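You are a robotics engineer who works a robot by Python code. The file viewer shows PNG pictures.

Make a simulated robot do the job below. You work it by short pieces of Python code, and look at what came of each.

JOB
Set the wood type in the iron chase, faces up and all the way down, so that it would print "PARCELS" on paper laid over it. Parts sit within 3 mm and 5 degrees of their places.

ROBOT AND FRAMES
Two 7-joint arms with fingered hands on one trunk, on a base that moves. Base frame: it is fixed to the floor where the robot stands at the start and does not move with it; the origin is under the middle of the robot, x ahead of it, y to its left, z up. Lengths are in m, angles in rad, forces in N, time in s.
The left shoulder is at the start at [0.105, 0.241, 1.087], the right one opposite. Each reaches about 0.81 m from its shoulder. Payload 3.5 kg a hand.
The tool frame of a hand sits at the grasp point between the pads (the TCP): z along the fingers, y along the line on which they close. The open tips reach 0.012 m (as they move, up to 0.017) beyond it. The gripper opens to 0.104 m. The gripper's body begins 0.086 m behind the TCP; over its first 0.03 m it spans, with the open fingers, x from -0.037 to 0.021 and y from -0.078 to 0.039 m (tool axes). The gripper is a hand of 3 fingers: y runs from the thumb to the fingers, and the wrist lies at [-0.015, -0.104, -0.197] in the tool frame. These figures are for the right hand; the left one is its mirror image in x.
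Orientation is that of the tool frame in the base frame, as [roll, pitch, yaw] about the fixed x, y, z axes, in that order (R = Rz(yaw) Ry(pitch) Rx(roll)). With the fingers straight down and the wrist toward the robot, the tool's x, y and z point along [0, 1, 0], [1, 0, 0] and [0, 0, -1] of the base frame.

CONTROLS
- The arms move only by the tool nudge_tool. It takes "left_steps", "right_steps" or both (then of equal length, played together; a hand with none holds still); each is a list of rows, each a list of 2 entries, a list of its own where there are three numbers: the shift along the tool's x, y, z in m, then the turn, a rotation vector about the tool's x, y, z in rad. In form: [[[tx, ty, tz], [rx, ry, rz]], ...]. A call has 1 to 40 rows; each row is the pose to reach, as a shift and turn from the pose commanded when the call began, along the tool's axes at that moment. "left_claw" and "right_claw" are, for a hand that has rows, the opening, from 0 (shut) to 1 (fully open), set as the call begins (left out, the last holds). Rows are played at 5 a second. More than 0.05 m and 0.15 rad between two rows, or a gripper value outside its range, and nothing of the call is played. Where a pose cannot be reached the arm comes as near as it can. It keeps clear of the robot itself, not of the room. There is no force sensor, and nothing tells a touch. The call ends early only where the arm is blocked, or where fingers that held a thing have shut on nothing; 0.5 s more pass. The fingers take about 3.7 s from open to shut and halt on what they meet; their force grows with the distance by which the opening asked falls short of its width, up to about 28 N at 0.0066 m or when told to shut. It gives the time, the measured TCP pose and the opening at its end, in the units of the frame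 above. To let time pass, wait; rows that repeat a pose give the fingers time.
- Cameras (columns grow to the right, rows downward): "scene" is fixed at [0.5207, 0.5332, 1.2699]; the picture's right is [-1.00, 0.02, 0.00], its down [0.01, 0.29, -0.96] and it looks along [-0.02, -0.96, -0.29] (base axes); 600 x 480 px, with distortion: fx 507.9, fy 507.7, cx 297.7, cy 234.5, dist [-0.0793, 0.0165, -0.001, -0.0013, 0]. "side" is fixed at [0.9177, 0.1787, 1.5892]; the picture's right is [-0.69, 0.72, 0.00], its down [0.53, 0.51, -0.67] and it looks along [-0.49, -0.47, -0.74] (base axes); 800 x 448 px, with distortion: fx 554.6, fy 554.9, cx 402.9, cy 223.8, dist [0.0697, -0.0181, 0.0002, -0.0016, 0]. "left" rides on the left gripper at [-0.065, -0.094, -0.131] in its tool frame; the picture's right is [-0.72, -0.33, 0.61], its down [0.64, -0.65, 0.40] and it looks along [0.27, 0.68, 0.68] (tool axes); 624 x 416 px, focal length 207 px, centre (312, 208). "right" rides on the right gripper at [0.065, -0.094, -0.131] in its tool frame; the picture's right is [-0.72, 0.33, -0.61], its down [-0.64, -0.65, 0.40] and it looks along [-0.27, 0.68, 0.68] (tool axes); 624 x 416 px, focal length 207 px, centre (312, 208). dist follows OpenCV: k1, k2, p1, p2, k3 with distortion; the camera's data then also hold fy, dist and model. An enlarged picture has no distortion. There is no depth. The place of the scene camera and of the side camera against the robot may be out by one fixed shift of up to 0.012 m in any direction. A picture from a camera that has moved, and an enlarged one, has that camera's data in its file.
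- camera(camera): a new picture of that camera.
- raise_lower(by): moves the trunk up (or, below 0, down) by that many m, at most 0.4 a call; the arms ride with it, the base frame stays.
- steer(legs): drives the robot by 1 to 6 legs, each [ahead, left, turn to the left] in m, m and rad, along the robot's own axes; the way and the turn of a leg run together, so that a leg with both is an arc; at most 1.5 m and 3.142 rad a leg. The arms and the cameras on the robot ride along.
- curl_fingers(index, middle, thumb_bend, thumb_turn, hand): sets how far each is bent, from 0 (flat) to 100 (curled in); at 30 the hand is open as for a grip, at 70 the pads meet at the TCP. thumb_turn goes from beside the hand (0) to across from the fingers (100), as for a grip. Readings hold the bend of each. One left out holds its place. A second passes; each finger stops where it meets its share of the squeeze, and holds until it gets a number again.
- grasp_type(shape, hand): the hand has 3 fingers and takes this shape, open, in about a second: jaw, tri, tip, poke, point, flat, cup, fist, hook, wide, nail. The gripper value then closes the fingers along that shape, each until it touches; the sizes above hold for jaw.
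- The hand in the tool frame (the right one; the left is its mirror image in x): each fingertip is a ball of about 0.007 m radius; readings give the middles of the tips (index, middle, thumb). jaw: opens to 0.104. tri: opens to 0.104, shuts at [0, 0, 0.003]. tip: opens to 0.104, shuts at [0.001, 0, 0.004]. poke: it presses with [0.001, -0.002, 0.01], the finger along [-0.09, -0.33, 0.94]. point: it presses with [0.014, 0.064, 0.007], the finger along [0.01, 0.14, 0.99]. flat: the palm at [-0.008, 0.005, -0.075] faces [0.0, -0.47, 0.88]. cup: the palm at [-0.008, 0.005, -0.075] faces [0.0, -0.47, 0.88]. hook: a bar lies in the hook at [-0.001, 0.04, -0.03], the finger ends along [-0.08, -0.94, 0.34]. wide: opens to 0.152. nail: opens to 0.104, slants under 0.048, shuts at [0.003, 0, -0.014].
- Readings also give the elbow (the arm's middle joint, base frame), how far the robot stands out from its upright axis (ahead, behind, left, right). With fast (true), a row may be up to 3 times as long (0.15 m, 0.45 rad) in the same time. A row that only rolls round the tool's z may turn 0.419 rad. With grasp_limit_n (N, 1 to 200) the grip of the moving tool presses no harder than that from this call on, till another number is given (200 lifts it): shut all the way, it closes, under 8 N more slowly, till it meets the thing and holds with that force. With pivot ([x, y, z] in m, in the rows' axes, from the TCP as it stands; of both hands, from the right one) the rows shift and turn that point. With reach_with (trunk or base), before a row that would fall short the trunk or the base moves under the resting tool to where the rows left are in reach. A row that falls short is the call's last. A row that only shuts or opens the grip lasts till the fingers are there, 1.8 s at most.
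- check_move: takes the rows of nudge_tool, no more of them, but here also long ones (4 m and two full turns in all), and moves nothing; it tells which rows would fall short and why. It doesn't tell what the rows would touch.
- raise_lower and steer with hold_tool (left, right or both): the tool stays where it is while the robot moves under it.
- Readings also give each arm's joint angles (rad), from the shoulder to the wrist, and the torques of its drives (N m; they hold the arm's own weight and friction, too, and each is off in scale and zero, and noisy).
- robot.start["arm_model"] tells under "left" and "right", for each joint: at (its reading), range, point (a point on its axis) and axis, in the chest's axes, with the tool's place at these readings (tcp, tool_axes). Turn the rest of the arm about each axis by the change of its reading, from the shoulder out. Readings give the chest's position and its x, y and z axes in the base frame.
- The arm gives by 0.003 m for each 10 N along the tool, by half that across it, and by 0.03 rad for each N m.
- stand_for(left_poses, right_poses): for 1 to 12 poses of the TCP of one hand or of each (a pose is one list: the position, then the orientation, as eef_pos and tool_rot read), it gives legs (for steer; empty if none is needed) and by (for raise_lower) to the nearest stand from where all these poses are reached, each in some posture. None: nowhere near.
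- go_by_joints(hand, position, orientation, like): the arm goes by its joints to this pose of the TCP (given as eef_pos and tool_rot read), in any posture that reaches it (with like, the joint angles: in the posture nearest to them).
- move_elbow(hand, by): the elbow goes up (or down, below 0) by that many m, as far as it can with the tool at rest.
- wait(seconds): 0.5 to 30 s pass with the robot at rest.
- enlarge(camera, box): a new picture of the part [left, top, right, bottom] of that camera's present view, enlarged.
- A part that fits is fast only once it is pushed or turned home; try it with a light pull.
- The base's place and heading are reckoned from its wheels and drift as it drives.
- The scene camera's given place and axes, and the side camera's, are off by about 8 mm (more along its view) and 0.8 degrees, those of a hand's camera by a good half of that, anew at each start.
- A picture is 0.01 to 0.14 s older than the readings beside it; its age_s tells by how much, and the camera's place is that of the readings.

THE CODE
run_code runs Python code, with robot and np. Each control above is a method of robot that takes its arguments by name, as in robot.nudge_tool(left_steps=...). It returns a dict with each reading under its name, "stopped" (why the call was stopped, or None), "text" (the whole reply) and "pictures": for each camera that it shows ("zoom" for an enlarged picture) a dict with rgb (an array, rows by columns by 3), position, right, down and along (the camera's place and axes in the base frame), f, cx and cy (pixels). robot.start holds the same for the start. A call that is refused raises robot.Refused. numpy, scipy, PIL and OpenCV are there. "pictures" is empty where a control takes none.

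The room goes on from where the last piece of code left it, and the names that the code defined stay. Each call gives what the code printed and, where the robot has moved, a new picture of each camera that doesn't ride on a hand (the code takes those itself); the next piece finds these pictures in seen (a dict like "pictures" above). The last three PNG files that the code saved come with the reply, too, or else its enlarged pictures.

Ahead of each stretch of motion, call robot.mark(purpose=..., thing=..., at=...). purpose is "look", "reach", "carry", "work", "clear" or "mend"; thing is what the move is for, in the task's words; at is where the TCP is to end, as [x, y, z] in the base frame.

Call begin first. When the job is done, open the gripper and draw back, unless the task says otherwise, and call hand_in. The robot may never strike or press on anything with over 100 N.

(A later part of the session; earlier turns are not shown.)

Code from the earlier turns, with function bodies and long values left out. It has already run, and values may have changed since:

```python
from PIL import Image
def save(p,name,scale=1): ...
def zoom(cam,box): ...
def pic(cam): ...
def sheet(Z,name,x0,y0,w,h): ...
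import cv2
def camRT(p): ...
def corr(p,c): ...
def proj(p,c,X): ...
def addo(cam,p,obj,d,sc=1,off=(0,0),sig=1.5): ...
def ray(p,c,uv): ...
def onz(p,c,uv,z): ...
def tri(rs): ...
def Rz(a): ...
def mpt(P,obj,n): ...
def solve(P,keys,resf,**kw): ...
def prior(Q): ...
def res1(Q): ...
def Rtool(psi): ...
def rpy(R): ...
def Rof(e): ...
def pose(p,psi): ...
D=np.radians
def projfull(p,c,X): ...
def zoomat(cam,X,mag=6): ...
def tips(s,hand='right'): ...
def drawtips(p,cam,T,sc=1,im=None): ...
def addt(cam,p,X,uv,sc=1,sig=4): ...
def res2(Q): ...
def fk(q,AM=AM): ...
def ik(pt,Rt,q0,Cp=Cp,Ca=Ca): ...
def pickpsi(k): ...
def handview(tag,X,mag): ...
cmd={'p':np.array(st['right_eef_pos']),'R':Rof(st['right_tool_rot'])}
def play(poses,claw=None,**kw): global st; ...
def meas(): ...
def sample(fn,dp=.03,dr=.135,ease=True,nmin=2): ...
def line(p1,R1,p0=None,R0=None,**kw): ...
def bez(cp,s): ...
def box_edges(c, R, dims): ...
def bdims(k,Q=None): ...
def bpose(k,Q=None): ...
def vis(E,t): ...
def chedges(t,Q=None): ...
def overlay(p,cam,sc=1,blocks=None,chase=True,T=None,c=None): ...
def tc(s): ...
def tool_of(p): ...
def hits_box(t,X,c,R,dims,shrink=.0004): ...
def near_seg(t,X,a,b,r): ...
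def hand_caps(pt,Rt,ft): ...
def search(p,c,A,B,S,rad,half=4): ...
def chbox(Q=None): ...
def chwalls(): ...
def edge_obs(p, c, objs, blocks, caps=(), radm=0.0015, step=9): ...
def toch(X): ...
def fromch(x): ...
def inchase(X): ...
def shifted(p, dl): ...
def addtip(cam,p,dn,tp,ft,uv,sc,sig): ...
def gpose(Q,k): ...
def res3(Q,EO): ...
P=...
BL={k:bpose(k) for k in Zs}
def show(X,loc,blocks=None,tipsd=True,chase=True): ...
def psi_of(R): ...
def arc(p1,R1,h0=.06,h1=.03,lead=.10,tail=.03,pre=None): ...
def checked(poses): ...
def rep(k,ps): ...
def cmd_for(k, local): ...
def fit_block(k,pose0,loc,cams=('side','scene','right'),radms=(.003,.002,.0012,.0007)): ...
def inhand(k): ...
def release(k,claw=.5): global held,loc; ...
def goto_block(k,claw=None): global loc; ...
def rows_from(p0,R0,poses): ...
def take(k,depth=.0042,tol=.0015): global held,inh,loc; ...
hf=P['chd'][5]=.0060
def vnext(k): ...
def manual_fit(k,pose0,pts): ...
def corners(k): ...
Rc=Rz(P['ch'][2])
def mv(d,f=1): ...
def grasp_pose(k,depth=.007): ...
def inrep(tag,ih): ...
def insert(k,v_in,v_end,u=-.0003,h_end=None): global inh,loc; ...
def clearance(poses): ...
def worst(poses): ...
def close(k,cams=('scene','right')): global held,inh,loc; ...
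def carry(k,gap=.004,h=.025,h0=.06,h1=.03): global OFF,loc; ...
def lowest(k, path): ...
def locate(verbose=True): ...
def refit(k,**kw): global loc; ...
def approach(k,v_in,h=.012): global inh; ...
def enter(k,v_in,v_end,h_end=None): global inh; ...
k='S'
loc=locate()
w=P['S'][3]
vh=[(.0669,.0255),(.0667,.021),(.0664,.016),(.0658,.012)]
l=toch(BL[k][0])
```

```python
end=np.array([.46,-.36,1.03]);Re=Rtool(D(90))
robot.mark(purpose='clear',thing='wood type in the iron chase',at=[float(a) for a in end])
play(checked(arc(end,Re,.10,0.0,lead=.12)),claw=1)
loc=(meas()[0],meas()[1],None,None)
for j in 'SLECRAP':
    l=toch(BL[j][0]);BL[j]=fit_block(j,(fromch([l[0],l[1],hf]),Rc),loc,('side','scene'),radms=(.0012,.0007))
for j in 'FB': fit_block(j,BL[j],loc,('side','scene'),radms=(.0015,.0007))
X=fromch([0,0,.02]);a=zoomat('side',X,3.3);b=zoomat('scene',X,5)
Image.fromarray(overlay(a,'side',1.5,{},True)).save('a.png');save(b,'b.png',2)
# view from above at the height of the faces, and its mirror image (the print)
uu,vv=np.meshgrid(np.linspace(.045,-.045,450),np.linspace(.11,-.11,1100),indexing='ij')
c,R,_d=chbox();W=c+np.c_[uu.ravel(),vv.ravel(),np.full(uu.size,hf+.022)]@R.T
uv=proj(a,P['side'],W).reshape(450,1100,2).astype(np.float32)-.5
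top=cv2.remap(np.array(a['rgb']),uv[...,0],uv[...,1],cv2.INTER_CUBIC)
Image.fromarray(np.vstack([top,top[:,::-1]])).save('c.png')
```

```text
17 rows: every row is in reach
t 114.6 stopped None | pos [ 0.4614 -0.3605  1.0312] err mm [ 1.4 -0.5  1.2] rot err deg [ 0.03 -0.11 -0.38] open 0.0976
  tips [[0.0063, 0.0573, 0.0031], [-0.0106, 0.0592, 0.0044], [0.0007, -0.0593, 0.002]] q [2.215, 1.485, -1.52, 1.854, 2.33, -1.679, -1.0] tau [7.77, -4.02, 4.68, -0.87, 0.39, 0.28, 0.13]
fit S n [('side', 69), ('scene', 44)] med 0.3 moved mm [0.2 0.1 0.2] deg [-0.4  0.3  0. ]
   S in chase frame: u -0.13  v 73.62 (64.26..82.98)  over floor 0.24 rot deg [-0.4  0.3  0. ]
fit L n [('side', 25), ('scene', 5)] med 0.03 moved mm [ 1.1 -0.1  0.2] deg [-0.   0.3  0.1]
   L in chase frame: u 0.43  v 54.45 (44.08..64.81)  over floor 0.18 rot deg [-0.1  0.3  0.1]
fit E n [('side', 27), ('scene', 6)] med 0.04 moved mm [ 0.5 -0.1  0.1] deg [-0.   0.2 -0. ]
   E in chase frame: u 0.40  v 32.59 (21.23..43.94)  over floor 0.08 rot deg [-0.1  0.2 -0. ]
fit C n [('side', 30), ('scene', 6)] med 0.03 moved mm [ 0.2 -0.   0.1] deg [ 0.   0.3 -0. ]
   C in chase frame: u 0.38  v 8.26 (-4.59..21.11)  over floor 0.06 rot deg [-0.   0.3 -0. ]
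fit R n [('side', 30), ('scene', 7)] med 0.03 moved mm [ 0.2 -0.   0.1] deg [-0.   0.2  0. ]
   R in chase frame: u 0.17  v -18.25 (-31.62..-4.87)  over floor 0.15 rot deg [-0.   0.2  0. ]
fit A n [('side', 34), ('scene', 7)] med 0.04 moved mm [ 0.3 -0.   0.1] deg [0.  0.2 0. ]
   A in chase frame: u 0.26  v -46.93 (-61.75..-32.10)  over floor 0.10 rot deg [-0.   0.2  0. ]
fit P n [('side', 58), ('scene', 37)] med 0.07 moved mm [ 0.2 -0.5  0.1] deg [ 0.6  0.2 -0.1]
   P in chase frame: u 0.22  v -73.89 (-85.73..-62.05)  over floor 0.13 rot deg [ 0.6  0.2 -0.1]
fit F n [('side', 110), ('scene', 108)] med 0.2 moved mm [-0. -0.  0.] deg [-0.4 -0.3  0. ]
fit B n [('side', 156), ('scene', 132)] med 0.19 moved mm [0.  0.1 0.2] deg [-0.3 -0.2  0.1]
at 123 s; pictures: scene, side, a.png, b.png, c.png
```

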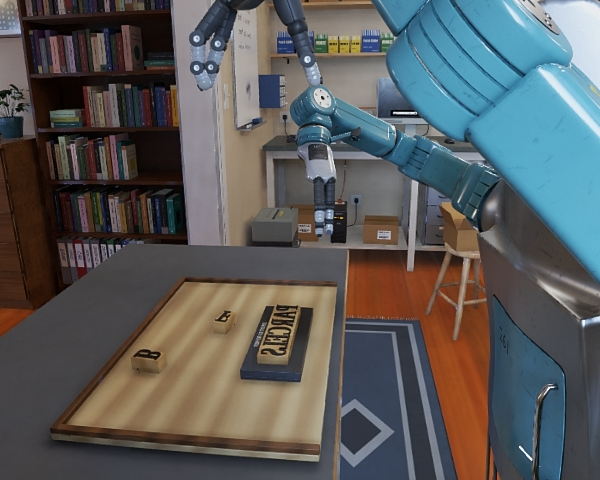

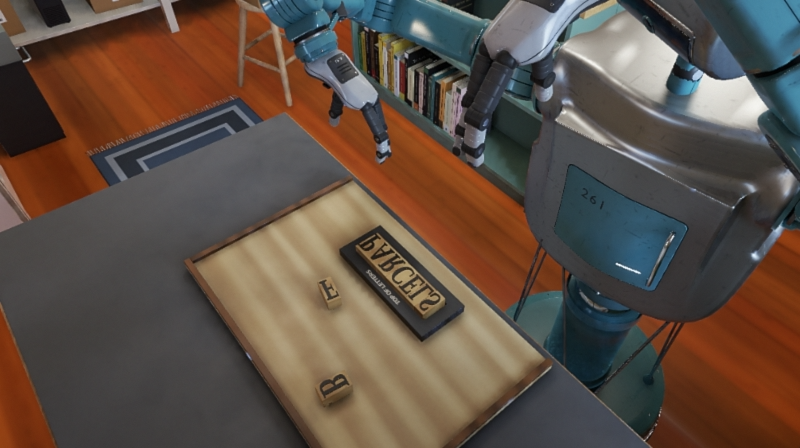

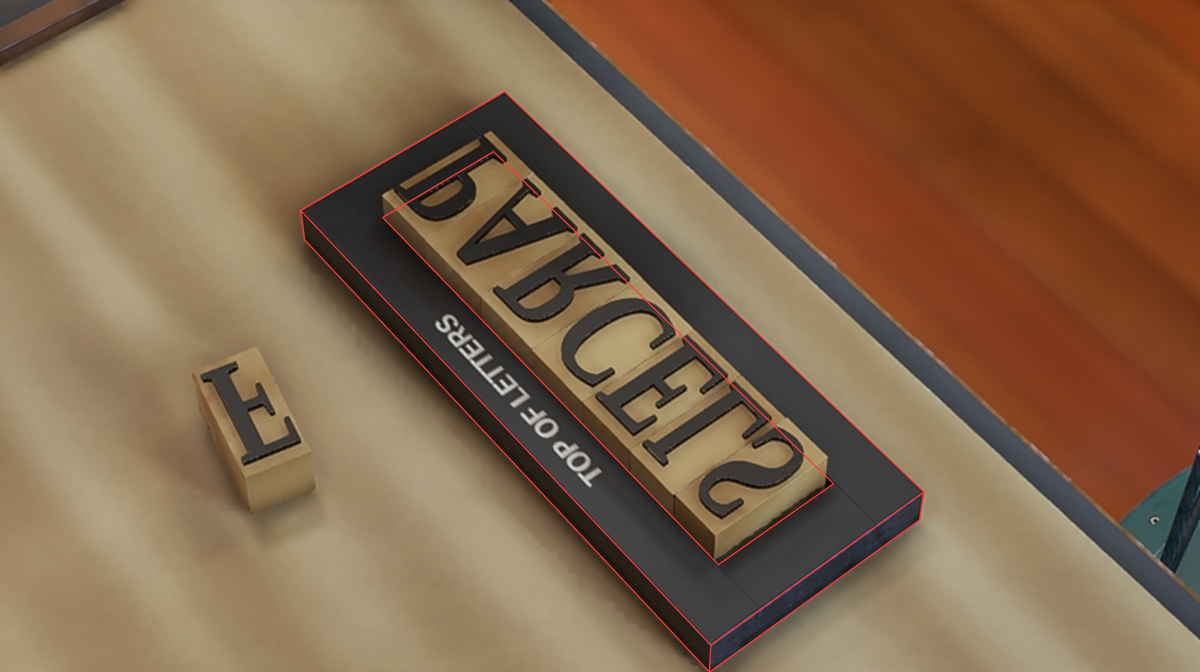

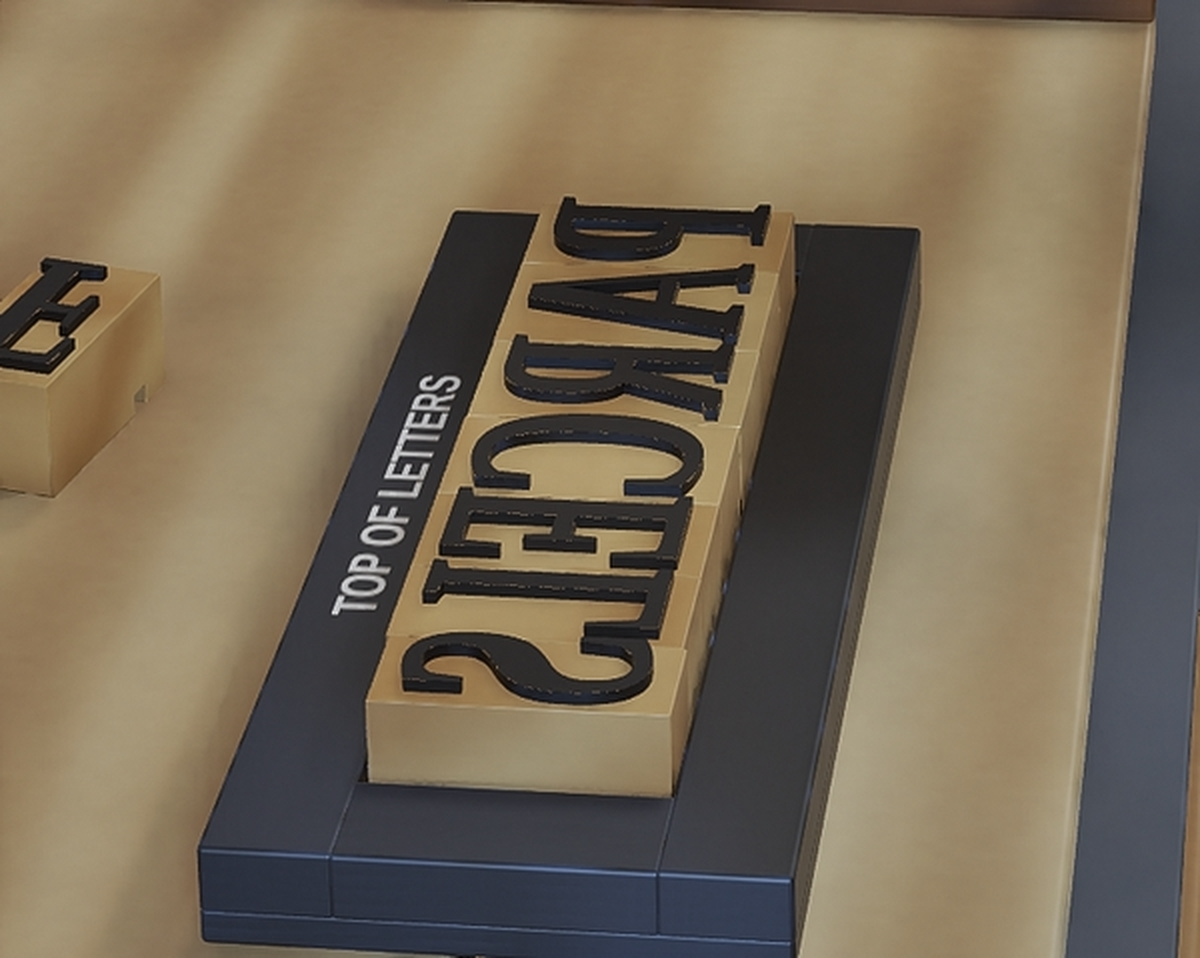

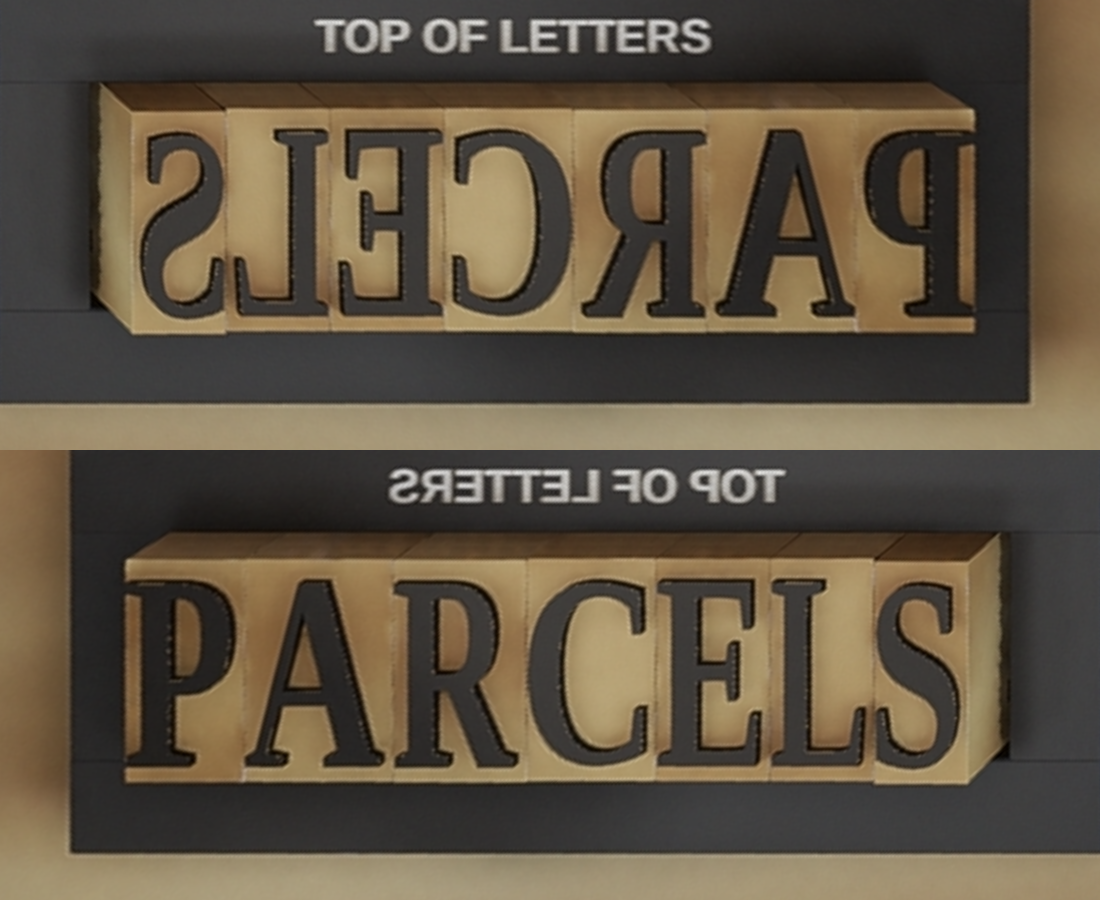

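Request:
hand_in()

```text
Handed in.
```

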